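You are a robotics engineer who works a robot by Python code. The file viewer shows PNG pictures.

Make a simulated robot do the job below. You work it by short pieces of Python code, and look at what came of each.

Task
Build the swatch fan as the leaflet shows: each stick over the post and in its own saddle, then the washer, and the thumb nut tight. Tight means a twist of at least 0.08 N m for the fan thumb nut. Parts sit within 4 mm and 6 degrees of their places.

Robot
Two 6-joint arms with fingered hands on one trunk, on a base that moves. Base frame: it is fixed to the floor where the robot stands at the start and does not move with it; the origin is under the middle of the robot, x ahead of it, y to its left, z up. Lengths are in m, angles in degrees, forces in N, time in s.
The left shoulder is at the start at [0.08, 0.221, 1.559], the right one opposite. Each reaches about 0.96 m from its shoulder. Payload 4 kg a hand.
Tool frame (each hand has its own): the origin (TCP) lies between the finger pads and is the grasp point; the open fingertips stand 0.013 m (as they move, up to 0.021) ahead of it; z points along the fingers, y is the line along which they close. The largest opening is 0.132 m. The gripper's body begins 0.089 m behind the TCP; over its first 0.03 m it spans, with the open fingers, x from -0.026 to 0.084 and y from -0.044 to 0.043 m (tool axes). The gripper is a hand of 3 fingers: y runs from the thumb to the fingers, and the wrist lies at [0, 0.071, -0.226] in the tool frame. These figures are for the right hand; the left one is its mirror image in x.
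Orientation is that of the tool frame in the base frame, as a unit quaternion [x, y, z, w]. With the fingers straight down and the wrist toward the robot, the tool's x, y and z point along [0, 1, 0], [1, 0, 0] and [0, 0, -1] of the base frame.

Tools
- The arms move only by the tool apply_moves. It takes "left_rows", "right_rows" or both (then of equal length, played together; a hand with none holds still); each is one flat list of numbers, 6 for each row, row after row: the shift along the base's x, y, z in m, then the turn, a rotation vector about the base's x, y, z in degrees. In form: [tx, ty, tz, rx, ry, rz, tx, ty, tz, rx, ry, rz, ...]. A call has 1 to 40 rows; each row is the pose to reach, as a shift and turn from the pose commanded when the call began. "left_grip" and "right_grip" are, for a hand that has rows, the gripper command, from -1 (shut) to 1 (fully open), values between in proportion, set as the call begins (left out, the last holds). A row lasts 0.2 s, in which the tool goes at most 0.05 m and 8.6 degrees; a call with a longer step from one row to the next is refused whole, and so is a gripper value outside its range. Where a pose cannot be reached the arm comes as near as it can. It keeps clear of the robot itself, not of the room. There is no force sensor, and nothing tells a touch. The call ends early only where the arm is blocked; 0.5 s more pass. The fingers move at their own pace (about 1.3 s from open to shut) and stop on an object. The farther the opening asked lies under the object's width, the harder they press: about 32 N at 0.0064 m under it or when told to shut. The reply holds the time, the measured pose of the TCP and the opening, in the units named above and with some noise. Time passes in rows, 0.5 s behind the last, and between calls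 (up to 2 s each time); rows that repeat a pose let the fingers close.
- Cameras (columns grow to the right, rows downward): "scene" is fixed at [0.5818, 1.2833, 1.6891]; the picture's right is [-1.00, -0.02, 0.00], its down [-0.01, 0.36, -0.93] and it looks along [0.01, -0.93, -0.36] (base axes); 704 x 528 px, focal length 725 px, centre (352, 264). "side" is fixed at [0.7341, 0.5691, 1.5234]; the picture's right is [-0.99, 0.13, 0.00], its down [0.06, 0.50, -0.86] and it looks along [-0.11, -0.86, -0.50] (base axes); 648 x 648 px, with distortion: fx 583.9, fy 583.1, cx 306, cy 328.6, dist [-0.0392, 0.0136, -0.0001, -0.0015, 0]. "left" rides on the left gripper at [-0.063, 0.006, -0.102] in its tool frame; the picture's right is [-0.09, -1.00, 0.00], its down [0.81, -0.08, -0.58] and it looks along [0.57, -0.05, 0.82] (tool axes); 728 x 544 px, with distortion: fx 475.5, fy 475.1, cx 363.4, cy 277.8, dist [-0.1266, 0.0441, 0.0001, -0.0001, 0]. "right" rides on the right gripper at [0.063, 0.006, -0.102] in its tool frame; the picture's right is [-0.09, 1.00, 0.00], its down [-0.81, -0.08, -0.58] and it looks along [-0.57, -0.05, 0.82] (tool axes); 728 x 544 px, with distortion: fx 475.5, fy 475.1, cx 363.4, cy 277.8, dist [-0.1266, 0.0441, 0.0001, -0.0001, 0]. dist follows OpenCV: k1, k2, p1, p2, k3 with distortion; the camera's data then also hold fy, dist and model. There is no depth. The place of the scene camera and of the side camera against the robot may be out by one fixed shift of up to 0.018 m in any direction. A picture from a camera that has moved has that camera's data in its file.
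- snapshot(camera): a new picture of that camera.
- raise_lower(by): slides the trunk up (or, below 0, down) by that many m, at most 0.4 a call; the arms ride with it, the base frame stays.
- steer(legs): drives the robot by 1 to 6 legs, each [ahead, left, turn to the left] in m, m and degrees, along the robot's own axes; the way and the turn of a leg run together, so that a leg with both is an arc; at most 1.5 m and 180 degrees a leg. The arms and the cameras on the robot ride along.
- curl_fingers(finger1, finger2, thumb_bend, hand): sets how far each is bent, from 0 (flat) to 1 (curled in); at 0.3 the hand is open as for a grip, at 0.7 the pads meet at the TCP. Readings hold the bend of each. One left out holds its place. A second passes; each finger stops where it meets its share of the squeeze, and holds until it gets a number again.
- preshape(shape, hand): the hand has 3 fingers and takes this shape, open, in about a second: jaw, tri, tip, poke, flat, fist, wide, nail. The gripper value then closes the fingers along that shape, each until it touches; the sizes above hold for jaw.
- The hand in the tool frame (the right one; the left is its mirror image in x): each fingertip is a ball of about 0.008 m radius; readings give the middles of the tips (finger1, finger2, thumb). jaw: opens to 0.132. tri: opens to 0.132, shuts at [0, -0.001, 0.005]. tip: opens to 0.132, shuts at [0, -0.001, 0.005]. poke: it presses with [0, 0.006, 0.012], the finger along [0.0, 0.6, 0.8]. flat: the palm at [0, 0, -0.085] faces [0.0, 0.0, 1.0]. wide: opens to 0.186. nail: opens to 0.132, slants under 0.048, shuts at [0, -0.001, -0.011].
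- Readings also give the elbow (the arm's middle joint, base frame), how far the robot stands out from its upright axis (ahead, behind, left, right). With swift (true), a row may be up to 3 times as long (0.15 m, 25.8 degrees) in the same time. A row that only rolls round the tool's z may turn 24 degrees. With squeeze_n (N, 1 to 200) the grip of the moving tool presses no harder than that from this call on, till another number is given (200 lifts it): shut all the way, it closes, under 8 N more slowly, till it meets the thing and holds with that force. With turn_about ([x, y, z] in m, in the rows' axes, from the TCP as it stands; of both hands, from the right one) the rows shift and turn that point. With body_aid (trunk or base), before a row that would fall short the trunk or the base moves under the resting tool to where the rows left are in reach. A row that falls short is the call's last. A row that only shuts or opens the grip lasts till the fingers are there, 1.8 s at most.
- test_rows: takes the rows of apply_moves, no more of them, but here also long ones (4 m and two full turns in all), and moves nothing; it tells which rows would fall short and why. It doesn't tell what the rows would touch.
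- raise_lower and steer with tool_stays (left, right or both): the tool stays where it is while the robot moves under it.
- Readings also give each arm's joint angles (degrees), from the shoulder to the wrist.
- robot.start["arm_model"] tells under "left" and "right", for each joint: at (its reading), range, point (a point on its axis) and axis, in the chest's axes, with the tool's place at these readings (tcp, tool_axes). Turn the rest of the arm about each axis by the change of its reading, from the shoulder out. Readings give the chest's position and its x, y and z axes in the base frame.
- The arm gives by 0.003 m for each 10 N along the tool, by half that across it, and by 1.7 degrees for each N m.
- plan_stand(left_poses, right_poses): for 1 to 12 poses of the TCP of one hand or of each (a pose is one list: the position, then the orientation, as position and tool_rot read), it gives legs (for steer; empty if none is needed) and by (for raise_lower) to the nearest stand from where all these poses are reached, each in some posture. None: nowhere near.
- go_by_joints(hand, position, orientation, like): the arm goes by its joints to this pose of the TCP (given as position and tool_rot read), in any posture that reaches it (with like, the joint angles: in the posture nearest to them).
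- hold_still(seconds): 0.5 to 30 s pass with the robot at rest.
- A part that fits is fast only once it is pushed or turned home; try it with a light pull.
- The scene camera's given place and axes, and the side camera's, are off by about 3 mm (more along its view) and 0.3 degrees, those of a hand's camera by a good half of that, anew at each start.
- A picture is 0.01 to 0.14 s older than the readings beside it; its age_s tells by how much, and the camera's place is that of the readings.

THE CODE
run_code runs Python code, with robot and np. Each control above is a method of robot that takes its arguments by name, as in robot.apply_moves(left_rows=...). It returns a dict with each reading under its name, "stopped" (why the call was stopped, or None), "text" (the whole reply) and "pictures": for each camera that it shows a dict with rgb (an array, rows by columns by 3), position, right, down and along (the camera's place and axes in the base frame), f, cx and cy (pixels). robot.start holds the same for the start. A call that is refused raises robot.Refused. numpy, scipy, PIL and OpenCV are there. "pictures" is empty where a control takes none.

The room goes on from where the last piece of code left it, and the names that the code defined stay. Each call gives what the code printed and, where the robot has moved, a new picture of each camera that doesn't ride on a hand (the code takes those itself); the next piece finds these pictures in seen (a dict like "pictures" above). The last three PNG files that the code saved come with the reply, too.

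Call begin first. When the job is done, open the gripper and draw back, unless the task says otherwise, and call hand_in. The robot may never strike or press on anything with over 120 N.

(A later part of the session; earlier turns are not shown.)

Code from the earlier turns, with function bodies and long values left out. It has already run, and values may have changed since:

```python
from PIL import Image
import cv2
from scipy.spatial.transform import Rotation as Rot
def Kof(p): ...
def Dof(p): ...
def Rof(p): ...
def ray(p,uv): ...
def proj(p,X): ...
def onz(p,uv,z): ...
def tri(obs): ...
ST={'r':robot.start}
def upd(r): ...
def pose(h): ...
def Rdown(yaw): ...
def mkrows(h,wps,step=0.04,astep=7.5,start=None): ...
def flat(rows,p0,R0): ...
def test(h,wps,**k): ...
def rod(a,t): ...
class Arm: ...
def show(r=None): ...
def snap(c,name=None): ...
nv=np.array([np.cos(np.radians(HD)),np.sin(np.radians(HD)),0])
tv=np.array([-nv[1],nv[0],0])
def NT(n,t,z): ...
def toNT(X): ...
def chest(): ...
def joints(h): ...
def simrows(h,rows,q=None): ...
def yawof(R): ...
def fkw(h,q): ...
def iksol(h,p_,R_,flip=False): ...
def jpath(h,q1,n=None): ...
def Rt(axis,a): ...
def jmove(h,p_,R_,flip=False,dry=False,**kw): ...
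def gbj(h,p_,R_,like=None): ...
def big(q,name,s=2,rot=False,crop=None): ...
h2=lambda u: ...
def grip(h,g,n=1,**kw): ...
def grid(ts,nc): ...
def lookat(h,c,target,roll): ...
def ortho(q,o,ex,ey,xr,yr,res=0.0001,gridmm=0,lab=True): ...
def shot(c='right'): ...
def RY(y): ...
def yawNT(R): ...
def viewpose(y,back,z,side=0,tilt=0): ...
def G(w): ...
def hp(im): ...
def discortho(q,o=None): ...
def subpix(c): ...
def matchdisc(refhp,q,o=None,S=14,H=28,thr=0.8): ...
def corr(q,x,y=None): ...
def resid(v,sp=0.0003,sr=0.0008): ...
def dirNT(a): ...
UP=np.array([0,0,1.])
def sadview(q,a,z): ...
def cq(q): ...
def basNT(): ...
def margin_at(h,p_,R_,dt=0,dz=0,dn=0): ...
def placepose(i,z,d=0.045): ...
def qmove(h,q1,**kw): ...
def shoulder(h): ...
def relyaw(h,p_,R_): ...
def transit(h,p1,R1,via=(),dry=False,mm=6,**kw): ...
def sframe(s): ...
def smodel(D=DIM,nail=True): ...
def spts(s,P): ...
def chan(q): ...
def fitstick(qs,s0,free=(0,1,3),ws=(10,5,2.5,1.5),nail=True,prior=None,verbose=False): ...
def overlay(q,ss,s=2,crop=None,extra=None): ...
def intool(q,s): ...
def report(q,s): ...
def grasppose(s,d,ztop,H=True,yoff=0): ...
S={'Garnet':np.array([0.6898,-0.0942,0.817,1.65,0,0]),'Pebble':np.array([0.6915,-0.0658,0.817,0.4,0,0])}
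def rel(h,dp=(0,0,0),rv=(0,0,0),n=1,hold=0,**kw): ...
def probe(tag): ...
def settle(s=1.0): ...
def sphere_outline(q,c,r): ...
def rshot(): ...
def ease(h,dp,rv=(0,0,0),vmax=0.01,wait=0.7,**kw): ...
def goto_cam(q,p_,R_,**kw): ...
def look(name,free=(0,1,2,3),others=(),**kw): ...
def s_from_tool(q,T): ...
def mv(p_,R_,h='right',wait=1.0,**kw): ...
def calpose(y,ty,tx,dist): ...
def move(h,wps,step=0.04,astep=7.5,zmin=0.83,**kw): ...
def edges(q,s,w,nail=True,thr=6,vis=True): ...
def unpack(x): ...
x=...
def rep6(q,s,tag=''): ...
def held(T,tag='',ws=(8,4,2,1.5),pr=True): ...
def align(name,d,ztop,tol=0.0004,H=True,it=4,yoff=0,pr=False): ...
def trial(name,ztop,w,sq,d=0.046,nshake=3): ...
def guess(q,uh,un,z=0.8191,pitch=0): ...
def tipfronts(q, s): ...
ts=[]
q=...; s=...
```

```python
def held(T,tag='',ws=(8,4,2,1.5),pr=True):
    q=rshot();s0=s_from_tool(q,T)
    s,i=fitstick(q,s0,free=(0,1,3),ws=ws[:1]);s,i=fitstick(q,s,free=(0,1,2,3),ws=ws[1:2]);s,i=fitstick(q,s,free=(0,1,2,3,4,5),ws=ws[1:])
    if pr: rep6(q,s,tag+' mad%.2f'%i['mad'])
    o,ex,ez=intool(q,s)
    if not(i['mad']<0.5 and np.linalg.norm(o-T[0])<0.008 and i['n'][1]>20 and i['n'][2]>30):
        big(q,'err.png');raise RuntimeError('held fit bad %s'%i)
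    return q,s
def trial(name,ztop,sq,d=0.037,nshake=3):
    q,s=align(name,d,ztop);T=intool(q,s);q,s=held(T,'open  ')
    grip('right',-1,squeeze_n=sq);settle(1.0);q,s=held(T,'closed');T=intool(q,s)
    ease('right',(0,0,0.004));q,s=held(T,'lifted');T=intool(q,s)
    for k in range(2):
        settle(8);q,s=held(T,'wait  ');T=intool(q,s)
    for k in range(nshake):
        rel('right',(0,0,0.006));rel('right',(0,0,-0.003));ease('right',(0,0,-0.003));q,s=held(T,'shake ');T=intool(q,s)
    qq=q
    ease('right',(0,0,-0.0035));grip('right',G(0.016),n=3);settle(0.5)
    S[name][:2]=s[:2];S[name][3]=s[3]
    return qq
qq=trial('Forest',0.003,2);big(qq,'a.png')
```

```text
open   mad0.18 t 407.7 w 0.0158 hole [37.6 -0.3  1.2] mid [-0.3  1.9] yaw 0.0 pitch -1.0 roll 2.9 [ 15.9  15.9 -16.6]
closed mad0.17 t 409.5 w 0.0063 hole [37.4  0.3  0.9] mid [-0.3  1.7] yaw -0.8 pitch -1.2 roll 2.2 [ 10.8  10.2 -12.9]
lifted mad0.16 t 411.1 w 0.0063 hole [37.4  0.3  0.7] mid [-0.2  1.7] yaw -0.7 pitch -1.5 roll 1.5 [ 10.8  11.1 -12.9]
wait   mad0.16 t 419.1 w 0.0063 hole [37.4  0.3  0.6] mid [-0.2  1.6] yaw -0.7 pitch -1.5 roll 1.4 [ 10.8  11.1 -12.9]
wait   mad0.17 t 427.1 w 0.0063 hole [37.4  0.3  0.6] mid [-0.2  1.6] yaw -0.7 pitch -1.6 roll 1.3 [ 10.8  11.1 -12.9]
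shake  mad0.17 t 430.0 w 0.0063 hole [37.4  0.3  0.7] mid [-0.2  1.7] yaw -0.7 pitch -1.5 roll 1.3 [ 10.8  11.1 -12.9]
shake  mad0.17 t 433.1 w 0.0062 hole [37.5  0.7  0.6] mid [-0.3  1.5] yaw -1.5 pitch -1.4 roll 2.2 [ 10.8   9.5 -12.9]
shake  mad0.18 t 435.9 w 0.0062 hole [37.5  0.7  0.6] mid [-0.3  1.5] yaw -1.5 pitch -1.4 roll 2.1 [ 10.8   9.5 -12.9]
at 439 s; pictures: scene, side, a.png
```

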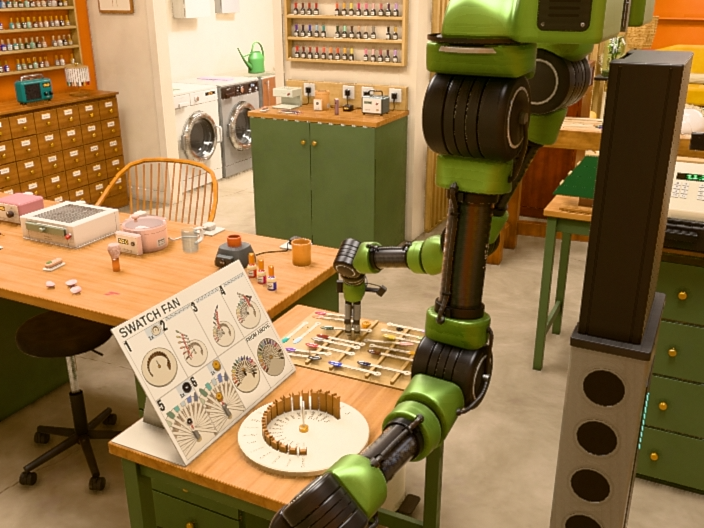

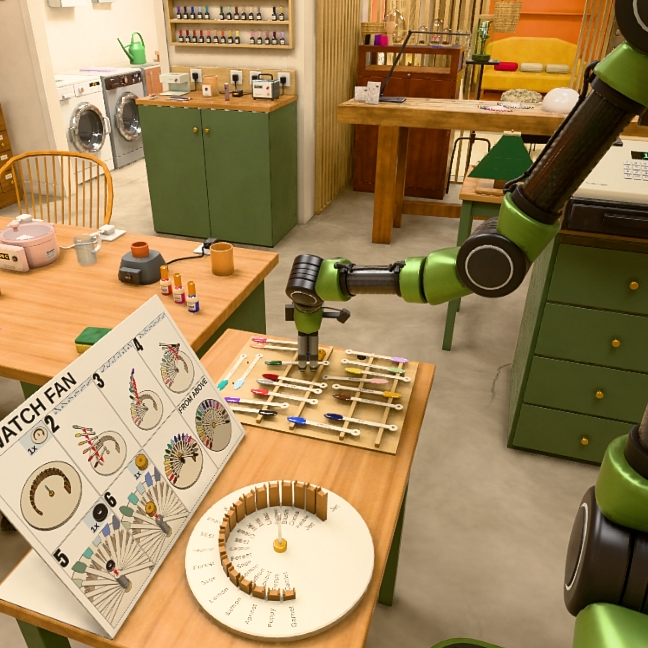

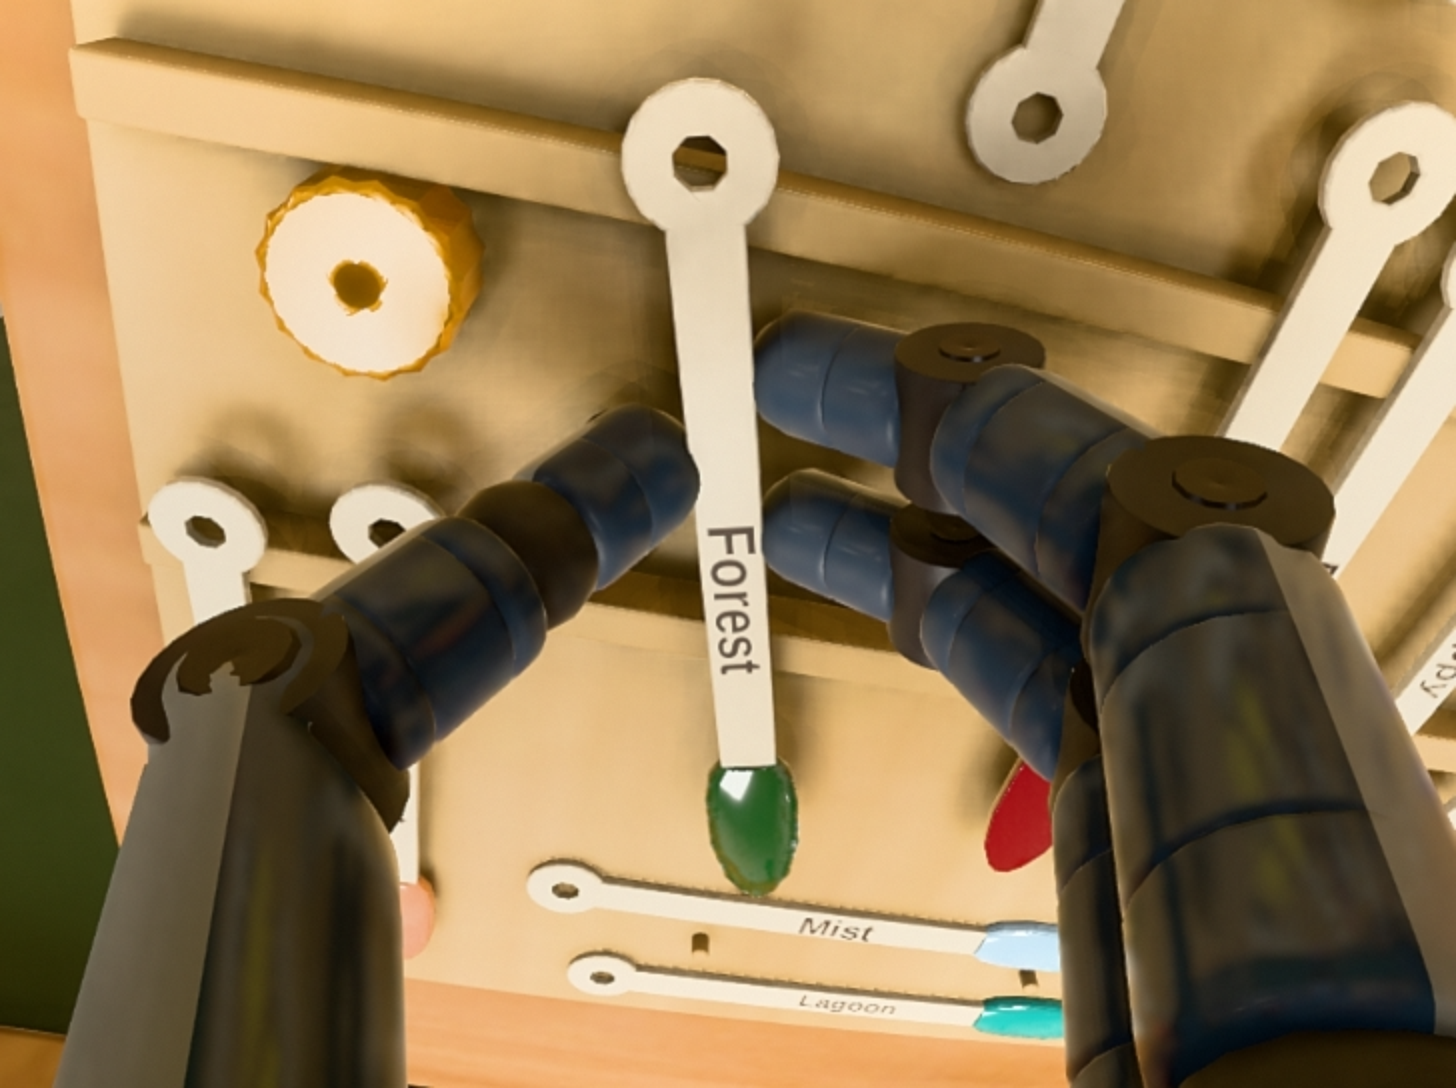

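```python
qq=trial('Forest',0.005,2,nshake=2);print()
qq=trial('Forest',0.0068,2,nshake=2);big(qq,'a.png')
```

```text
open   mad0.18 t 440.9 w 0.0142 hole [37.2 -0.3  3.6] mid [-0.3  4.1] yaw 0.1 pitch -0.8 roll 2.7 [ 16.2  16.3 -16.7]
closed mad0.17 t 443.0 w 0.0054 hole [37.2  0.7  2.7] mid [0.5 3.4] yaw -0.4 pitch -1.1 roll 0.0 [ 11.3  10.8 -12.1]
lifted mad0.14 t 444.8 w 0.0054 hole [37.2  0.7  2.5] mid [0.5 3.3] yaw -0.4 pitch -1.2 roll -0.4 [ 11.3  10.8 -12.1]
wait   mad0.15 t 452.8 w 0.0054 hole [37.2  0.7  2.5] mid [0.5 3.3] yaw -0.4 pitch -1.2 roll -0.5 [ 11.3  10.8 -12.1]
wait   mad0.15 t 460.8 w 0.0054 hole [37.2  0.7  2.5] mid [0.5 3.3] yaw -0.4 pitch -1.2 roll -0.5 [ 11.3  10.8 -12.1]
shake  mad0.15 t 463.6 w 0.0054 hole [37.2  0.7  2.6] mid [0.5 3.3] yaw -0.4 pitch -1.2 roll -0.4 [ 11.3  10.8 -12.1]
shake  mad0.16 t 466.4 w 0.0054 hole [37.2  0.7  2.5] mid [0.5 3.3] yaw -0.4 pitch -1.2 roll -0.5 [ 11.3  10.8 -12.1]

open   mad0.16 t 471.2 w 0.0145 hole [37.1  0.2  4.8] mid [-0.1  5.6] yaw -0.4 pitch -1.3 roll 2.3 [ 16.1  16.  -17.2]
closed mad0.17 t 473.2 w 0.0056 hole [37.1  1.2  4.2] mid [0.3 5.2] yaw -1.4 pitch -1.5 roll 4.9 [ 11.3  10.7 -11.9]
lifted mad0.17 t 475.0 w 0.0056 hole [37.2  1.2  4. ] mid [0.3 5.1] yaw -1.4 pitch -1.6 roll 4.7 [ 11.3  10.7 -11.9]
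wait   mad0.18 t 483.0 w 0.0056 hole [37.2  1.2  4. ] mid [0.3 5.1] yaw -1.4 pitch -1.6 roll 4.6 [ 11.3  10.7 -11.9]
wait   mad0.17 t 491.0 w 0.0056 hole [37.1  1.2  4.1] mid [0.3 5.1] yaw -1.4 pitch -1.6 roll 4.7 [ 11.3  10.7 -11.9]
shake  mad0.18 t 493.9 w 0.0056 hole [37.1  1.2  4.1] mid [0.3 5.1] yaw -1.4 pitch -1.6 roll 4.8 [ 11.3  10.7 -11.9]
shake  mad0.18 t 496.4 w 0.0056 hole [37.1  1.2  4.2] mid [0.3 5.2] yaw -1.4 pitch -1.6 roll 4.9 [ 11.3  10.7 -11.9]
at 500 s; pictures: scene, side, a.png
```

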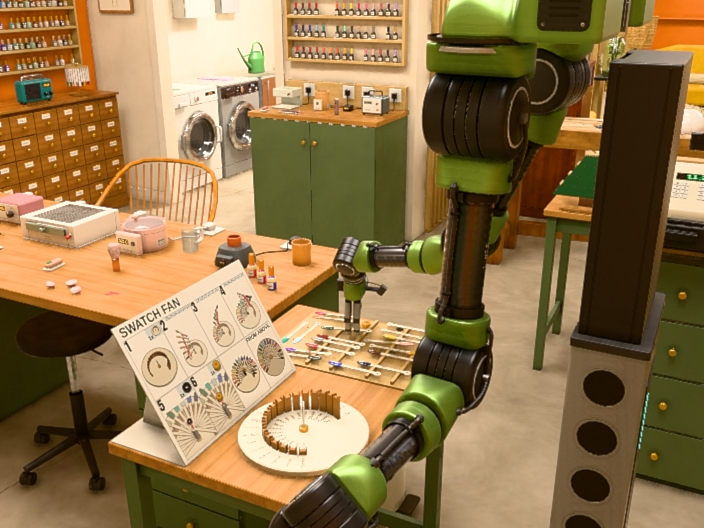

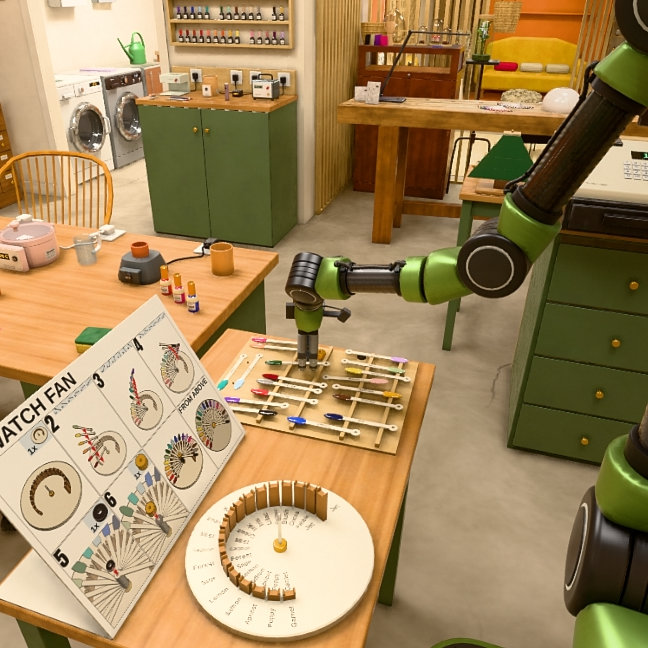

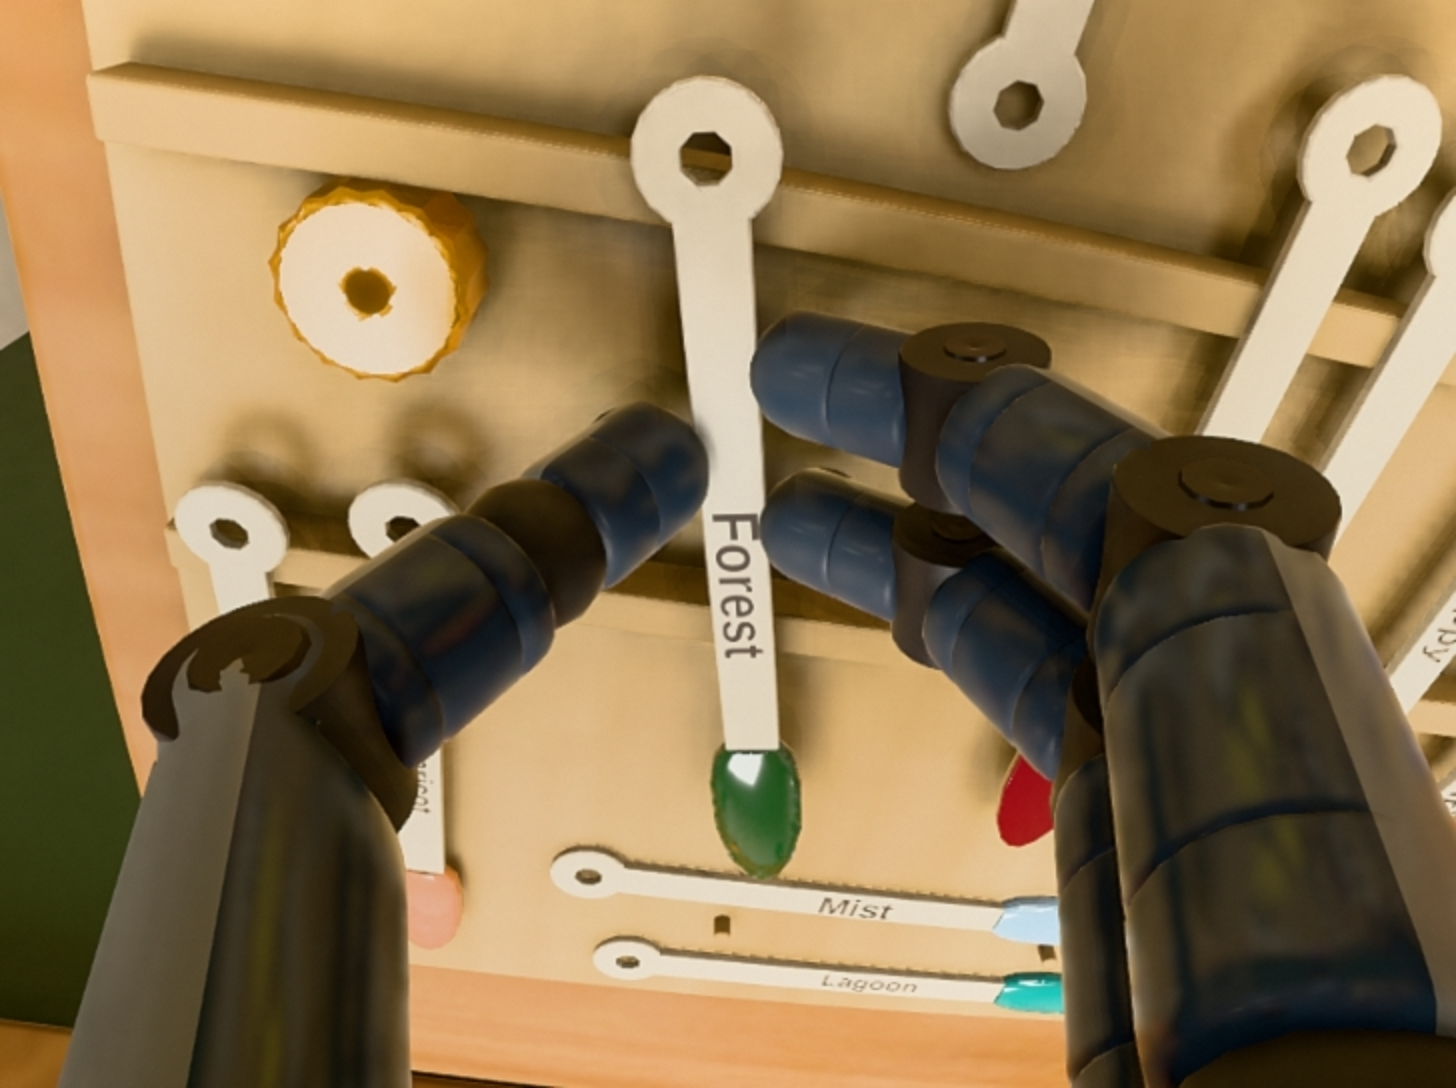

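```python
D_,ss_,BQ=unpack(x)
Image.fromarray(ortho(BQ[12],NT(0,0,0.8167),tv,nv,(-0.26,0.07),(0.52,0.90),res=0.00028,gridmm=10)).save('a.png')
def tool_for(T,s):
    # tool pose that puts the held stick (T: in tool frame) at pose s
    o,ex,ey,ez=sframe(s);Rs=np.array([ex,ey,ez]).T
    tx=T[1]/np.linalg.norm(T[1]);tz=T[2]-tx*(T[2]@tx);tz/=np.linalg.norm(tz);Rt_=np.array([tx,np.cross(tz,tx),tz]).T
    R=Rs@Rt_.T;return o-R@T[0],Rot.from_matrix(R)
HOLD={}
def close_on(name,q,s,sq=2):
    T0=intool(q,s)
    grip('right',-1,squeeze_n=sq);settle(1.0)
    q=rshot();s0=s_from_tool(q,T0);s,i=fitstick(q,s0,free=(0,1,3),ws=(10,5));s,i=fitstick(q,s,free=(0,1,2,3),ws=(4,2,1.5))
    T=intool(q,s);q6,s6=held(T,'closed');HOLD.update(name=name,T=T,T6=intool(q6,s6));report(q,s);return q,s
def check(tag=''):
    q,s6=held(HOLD['T6'],tag);HOLD['T6']=intool(q,s6);return q,s6
def put(target,up=0.0004,w=0.015,lift=0.03):
    name=HOLD['name'];s=np.array(target,float);s[2]+=up
    p_,R_=tool_for(HOLD['T'],s);q=rshot()
    goto_cam(q,p_+UP*0.005,R_,vmax=0.015);q,s6=check('over  ')
    goto_cam(q,p_,R_);grip('right',G(w),n=3);settle(0.5)
    S[name]=np.array(target,float);q=rshot();S[name],i=fitstick(q,S[name],free=(0,1,3),ws=(12,6));S[name],i=fitstick(q,S[name],free=(0,1,2,3),ws=(4,2,1.5));print('put',name,S[name],i);HOLD.clear()
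    if lift: ease('right',(0,0,lift),wait=0.5)
    return q
q,s=align('Forest',0.037,0.005);print(s);q,s=close_on('Forest',q,s)
ease('right',(0,0,0.018));q,s6=check('lifted')
q=put([0.698,-0.151,s[2],1.6,0,0]);big(q,'b.png')
```

```text
[ 0.7066 -0.1647  0.8179 16.3481  0.      0.    ]
closed mad0.18 t 503.4 w 0.0052 hole [37.8  2.   3.3] mid [0.1 3.3] yaw -2.9 pitch -0.0 roll -1.8 [ 11.    9.8 -11.5]
hole in tool mm [37.7  2.   3.9] mid y,z [0.11 3.68] yaw -2.9 pitch 0.31
lifted mad0.19 t 505.8 w 0.006 hole [37.9  1.2  1.3] mid [-0.   3.3] yaw -1.9 pitch -3.0 roll -1.2 [ 10.6   9.8 -11.5]
over   mad0.17 t 507.9 w 0.006 hole [37.8  1.2  1.4] mid [-0.   2.9] yaw -1.8 pitch -2.2 roll -1.0 [ 10.6   9.8 -11.5]
put Forest [ 0.6975 -0.1511  0.8196  2.0815  0.      0.    ] {'n': [29, 32, 78, 10], 'med': [-0.5, 0.54, 0.1, 0.13], 'mad': 0.23}
at 514 s; pictures: scene, side, a.png, b.png
```

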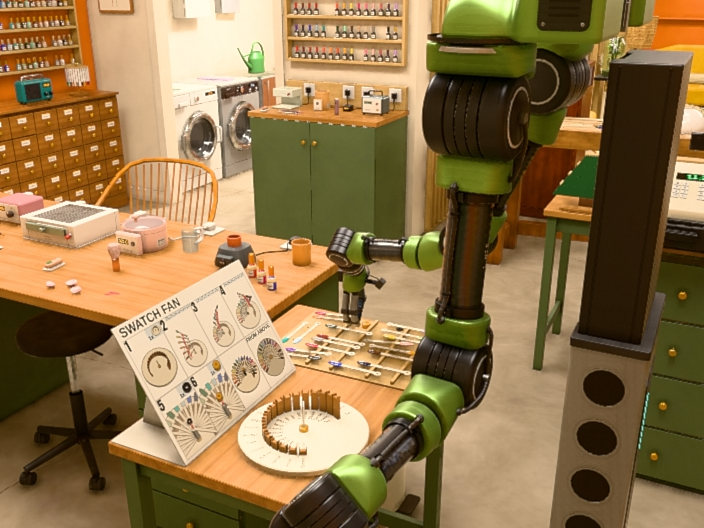

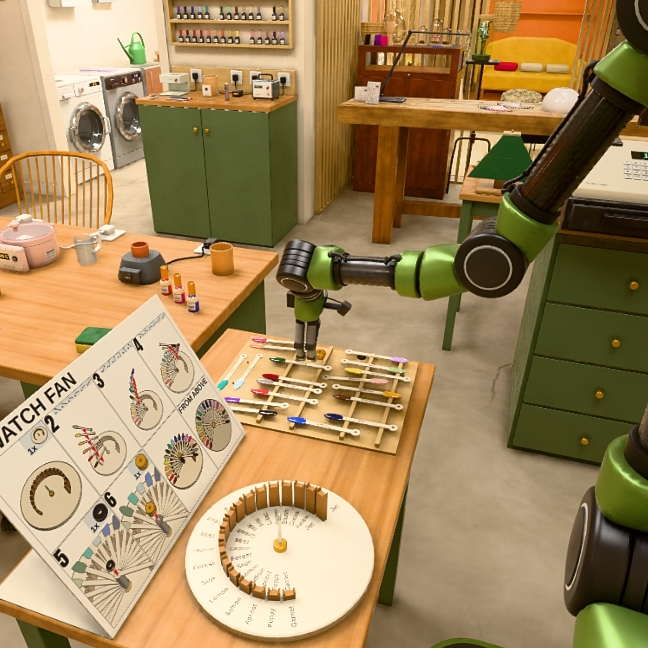

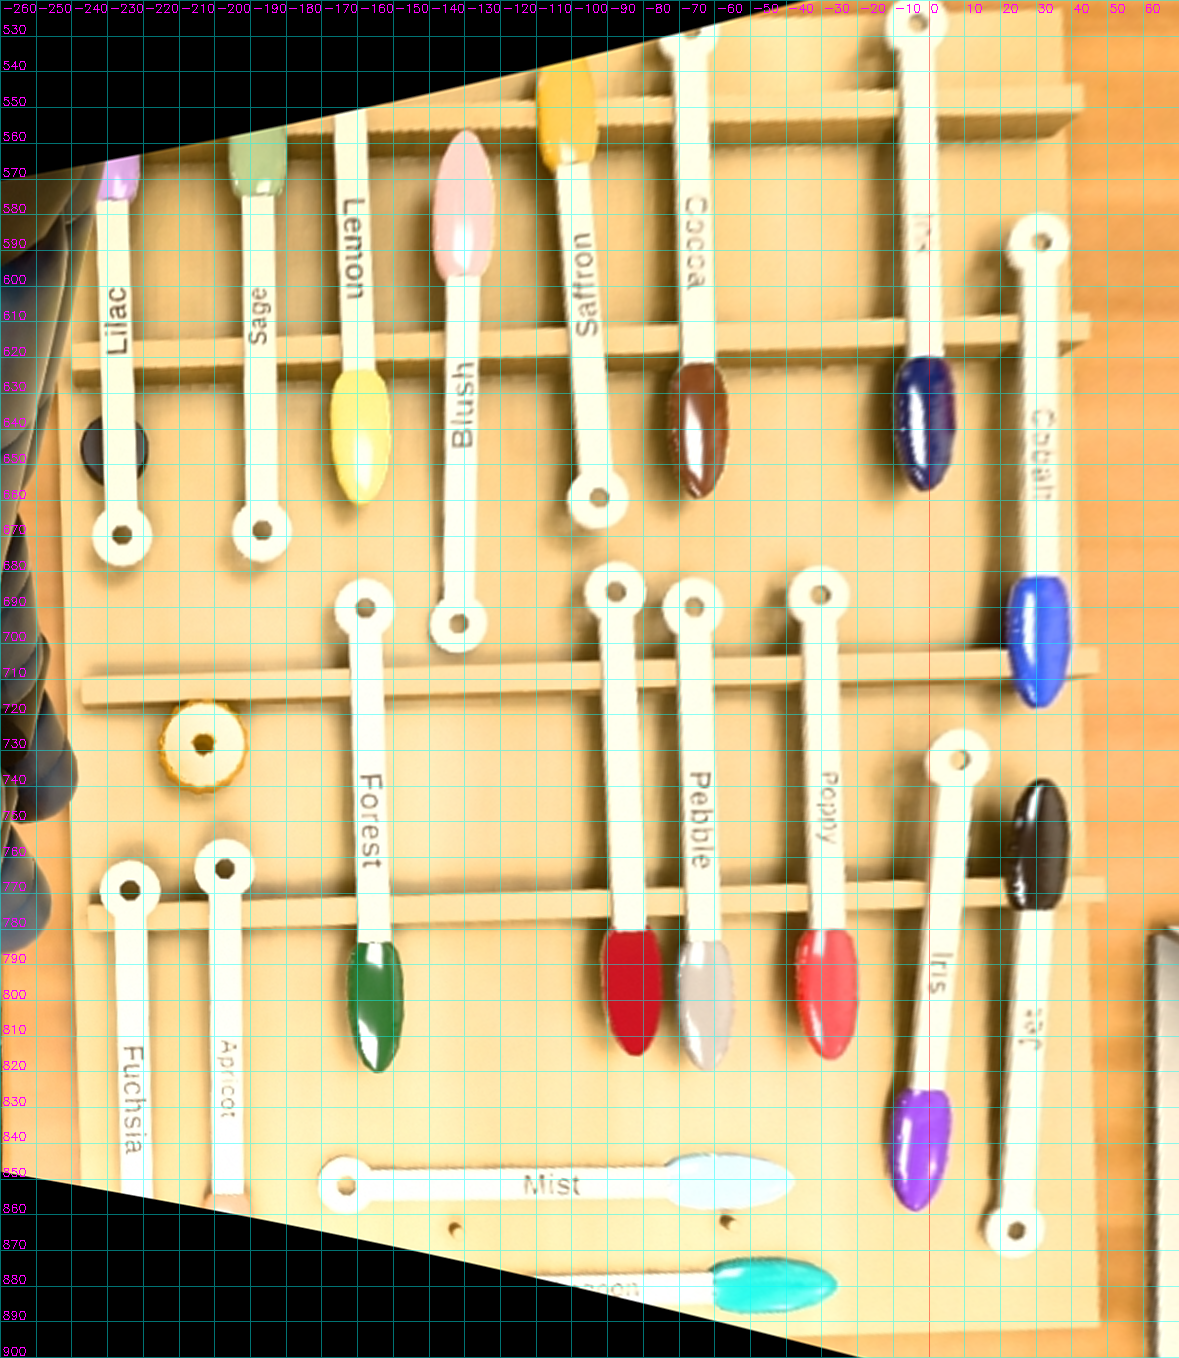

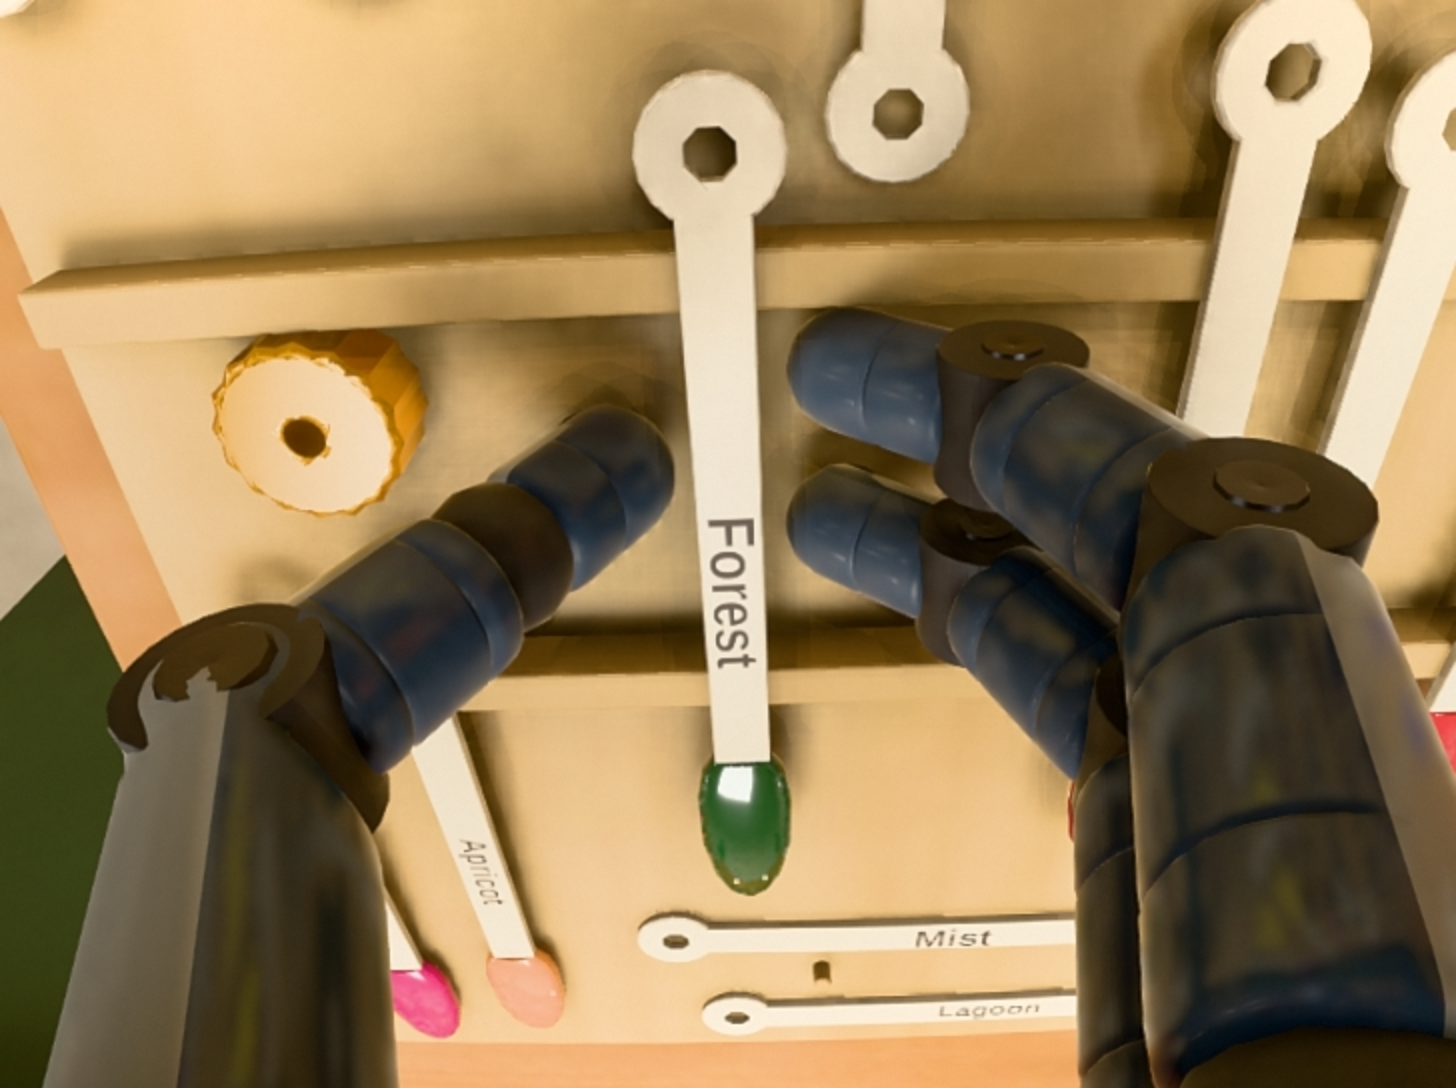

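```python
RAIL=lambda k,t:[0.5505,0.6148,0.7090,0.7725][k-1]-0.027*(t+0.08)
def hover(name,d,zt=0.026,w=0.016,H=True,yoff=0,zt_via=0.875):
    p_,R_=grasppose(S[name],d,zt,H,yoff);p0,R0=pose('right')
    if abs(ST['r']['right_gripper_width']-w)>0.003: grip('right',G(w),n=2)
    far=np.linalg.norm((p_-p0)[:2])>0.06 or (R_*R0.inv()).magnitude()>0.5
    if far:
        z=max(zt_via,p_[2]+0.01)
        mv(np.r_[p_[:2],z],R_,via=[np.r_[p0[:2],max(z,p0[2])]],wait=0.3)
    goto_cam(rshot(),p_,R_,vmax=0.015)
def refit(q,name,**k):
    s,i=fitstick(q,S[name],free=(0,1,3),ws=(12,6));s,i=fitstick(q,s,free=(0,1,2,3),ws=(4,2,1.5));S[name]=s;return s,i
S['Garnet'][4]=0
hover('Garnet',0.050,zt=0.024,yoff=0.016)
q=rshot();print(refit(q,'Garnet'),refit(q,'Pebble'));report(q,S['Garnet']);report(q,S['Pebble'])
Image.fromarray(overlay(q,[S['Garnet'],S['Pebble']])).save('a.png')
```

```text
(array([ 0.6875, -0.0896,  0.8183,  2.4845,  0.    ,  0.    ]), {'n': [18, 21, 43, 10], 'med': [-0.48, 0.12, -0.16, 0.17], 'mad': 0.24}) (array([ 0.6915, -0.0686,  0.8208,  1.5351, -0.0863,  0.    ]), {'n': [15, 32, 24, 0], 'med': [0.1, 0.16, -0.02, None], 'mad': 0.27})
hole in tool mm [47.9 15.1 24.5] mid y,z [15.25 24.54] yaw 0.16 pitch -0.01
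hole in tool mm [43.1 35.9 22.1] mid y,z [35.35 22.14] yaw -0.79 pitch -0.09
at 517 s; pictures: scene, side, a.png
```

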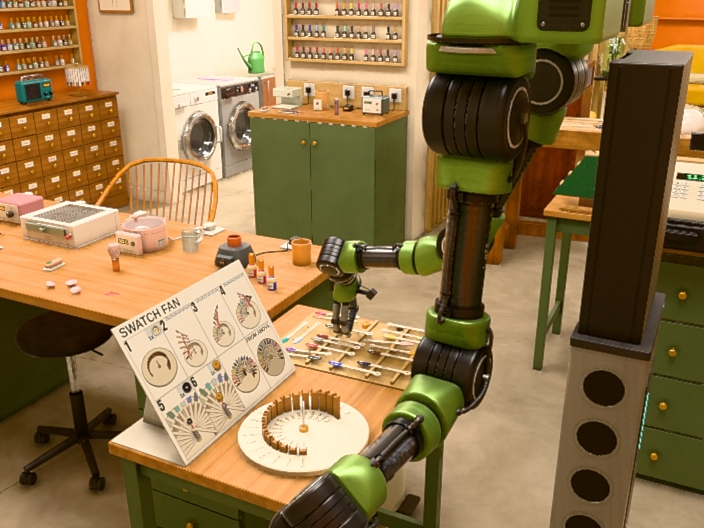

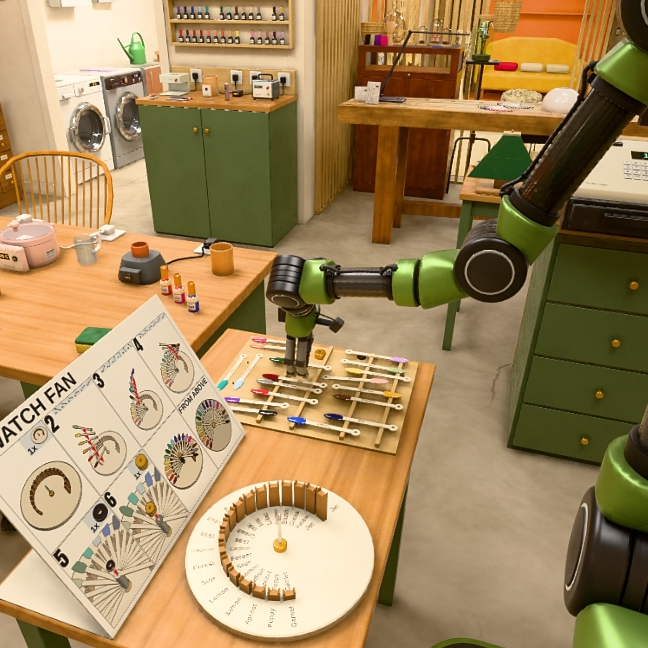

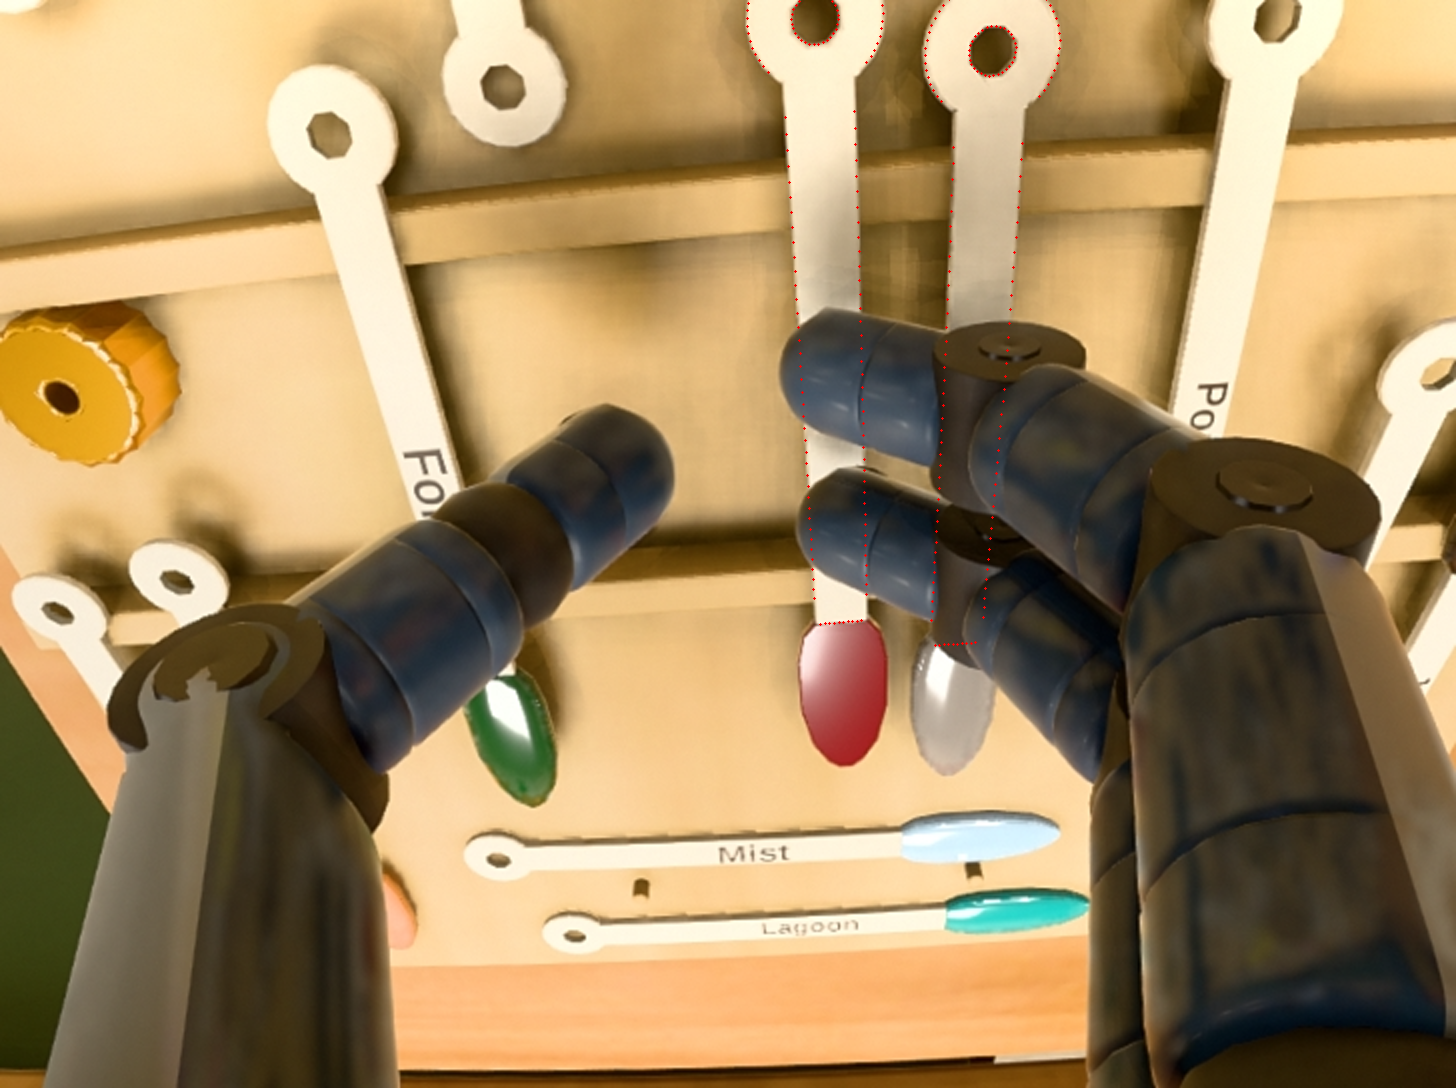

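```python
goto_cam(q,*grasppose(S['Garnet'],0.048,0.017,yoff=0.016))
zs=[]
for k in range(8):
    q=rshot();s,i=refit(q,'Garnet');o,ex,ez=intool(q,s);zs.append(o[2]);print(k,(o*1000).round(2),i['n'],ST['r']['right_fingertips'][0])
    if k>=2 and zs[-3]-zs[-1]<0.0006: break
    ease('right',(0,0,-0.0008),wait=0.5)
```

```text
0 [47.54 16.27 17.15] [20, 25, 30, 10] [0.0117, 0.0147, 0.0046]
1 [47.61 16.2  16.62] [20, 24, 28, 10] [0.0117, 0.0147, 0.0046]
2 [47.64 16.14 16.39] [20, 25, 28, 10] [0.0117, 0.0147, 0.0046]
3 [47.68 16.01 15.21] [20, 25, 30, 10] [0.0117, 0.0147, 0.0046]
4 [47.81 15.63 12.94] [20, 25, 32, 10] [0.0117, 0.0147, 0.0046]
5 [47.86 14.67 12.67] [20, 25, 32, 10] [0.0117, 0.0147, 0.0046]
6 [47.92 14.77 12.92] [20, 25, 32, 10] [0.0117, 0.0147, 0.0046]
at 526 s; pictures: scene, side
```

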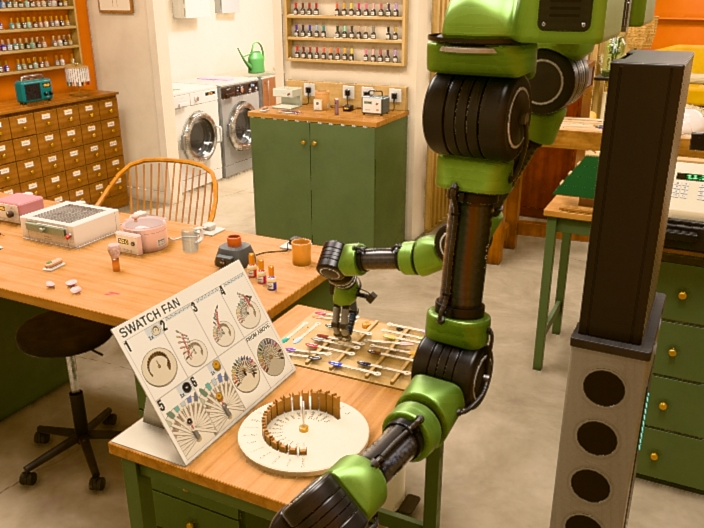

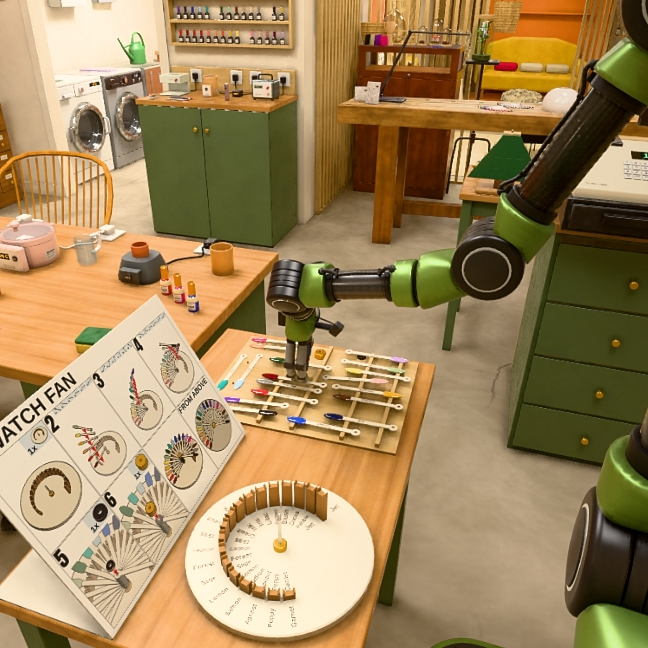

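```python
ease('right',-tv*0.009,vmax=0.002)
q=rshot();g=S['Garnet'].copy();S['Garnet'][1]-=0.009
try: s,i=refit(q,'Garnet');print(s,i);report(q,s)
except Exception as e: print(e)
Image.fromarray(overlay(q,[S['Garnet']])).save('a.png')
```

```text
[ 0.6885 -0.0972  0.8199  2.5794  0.      0.    ] {'n': [20, 25, 29, 10], 'med': [0.02, 0.05, 0.13, -0.0], 'mad': 0.17}
hole in tool mm [47.8 15.4 12.5] mid y,z [15.62 12.56] yaw 0.29 pitch -0.13
at 528 s; pictures: scene, side, a.png
```

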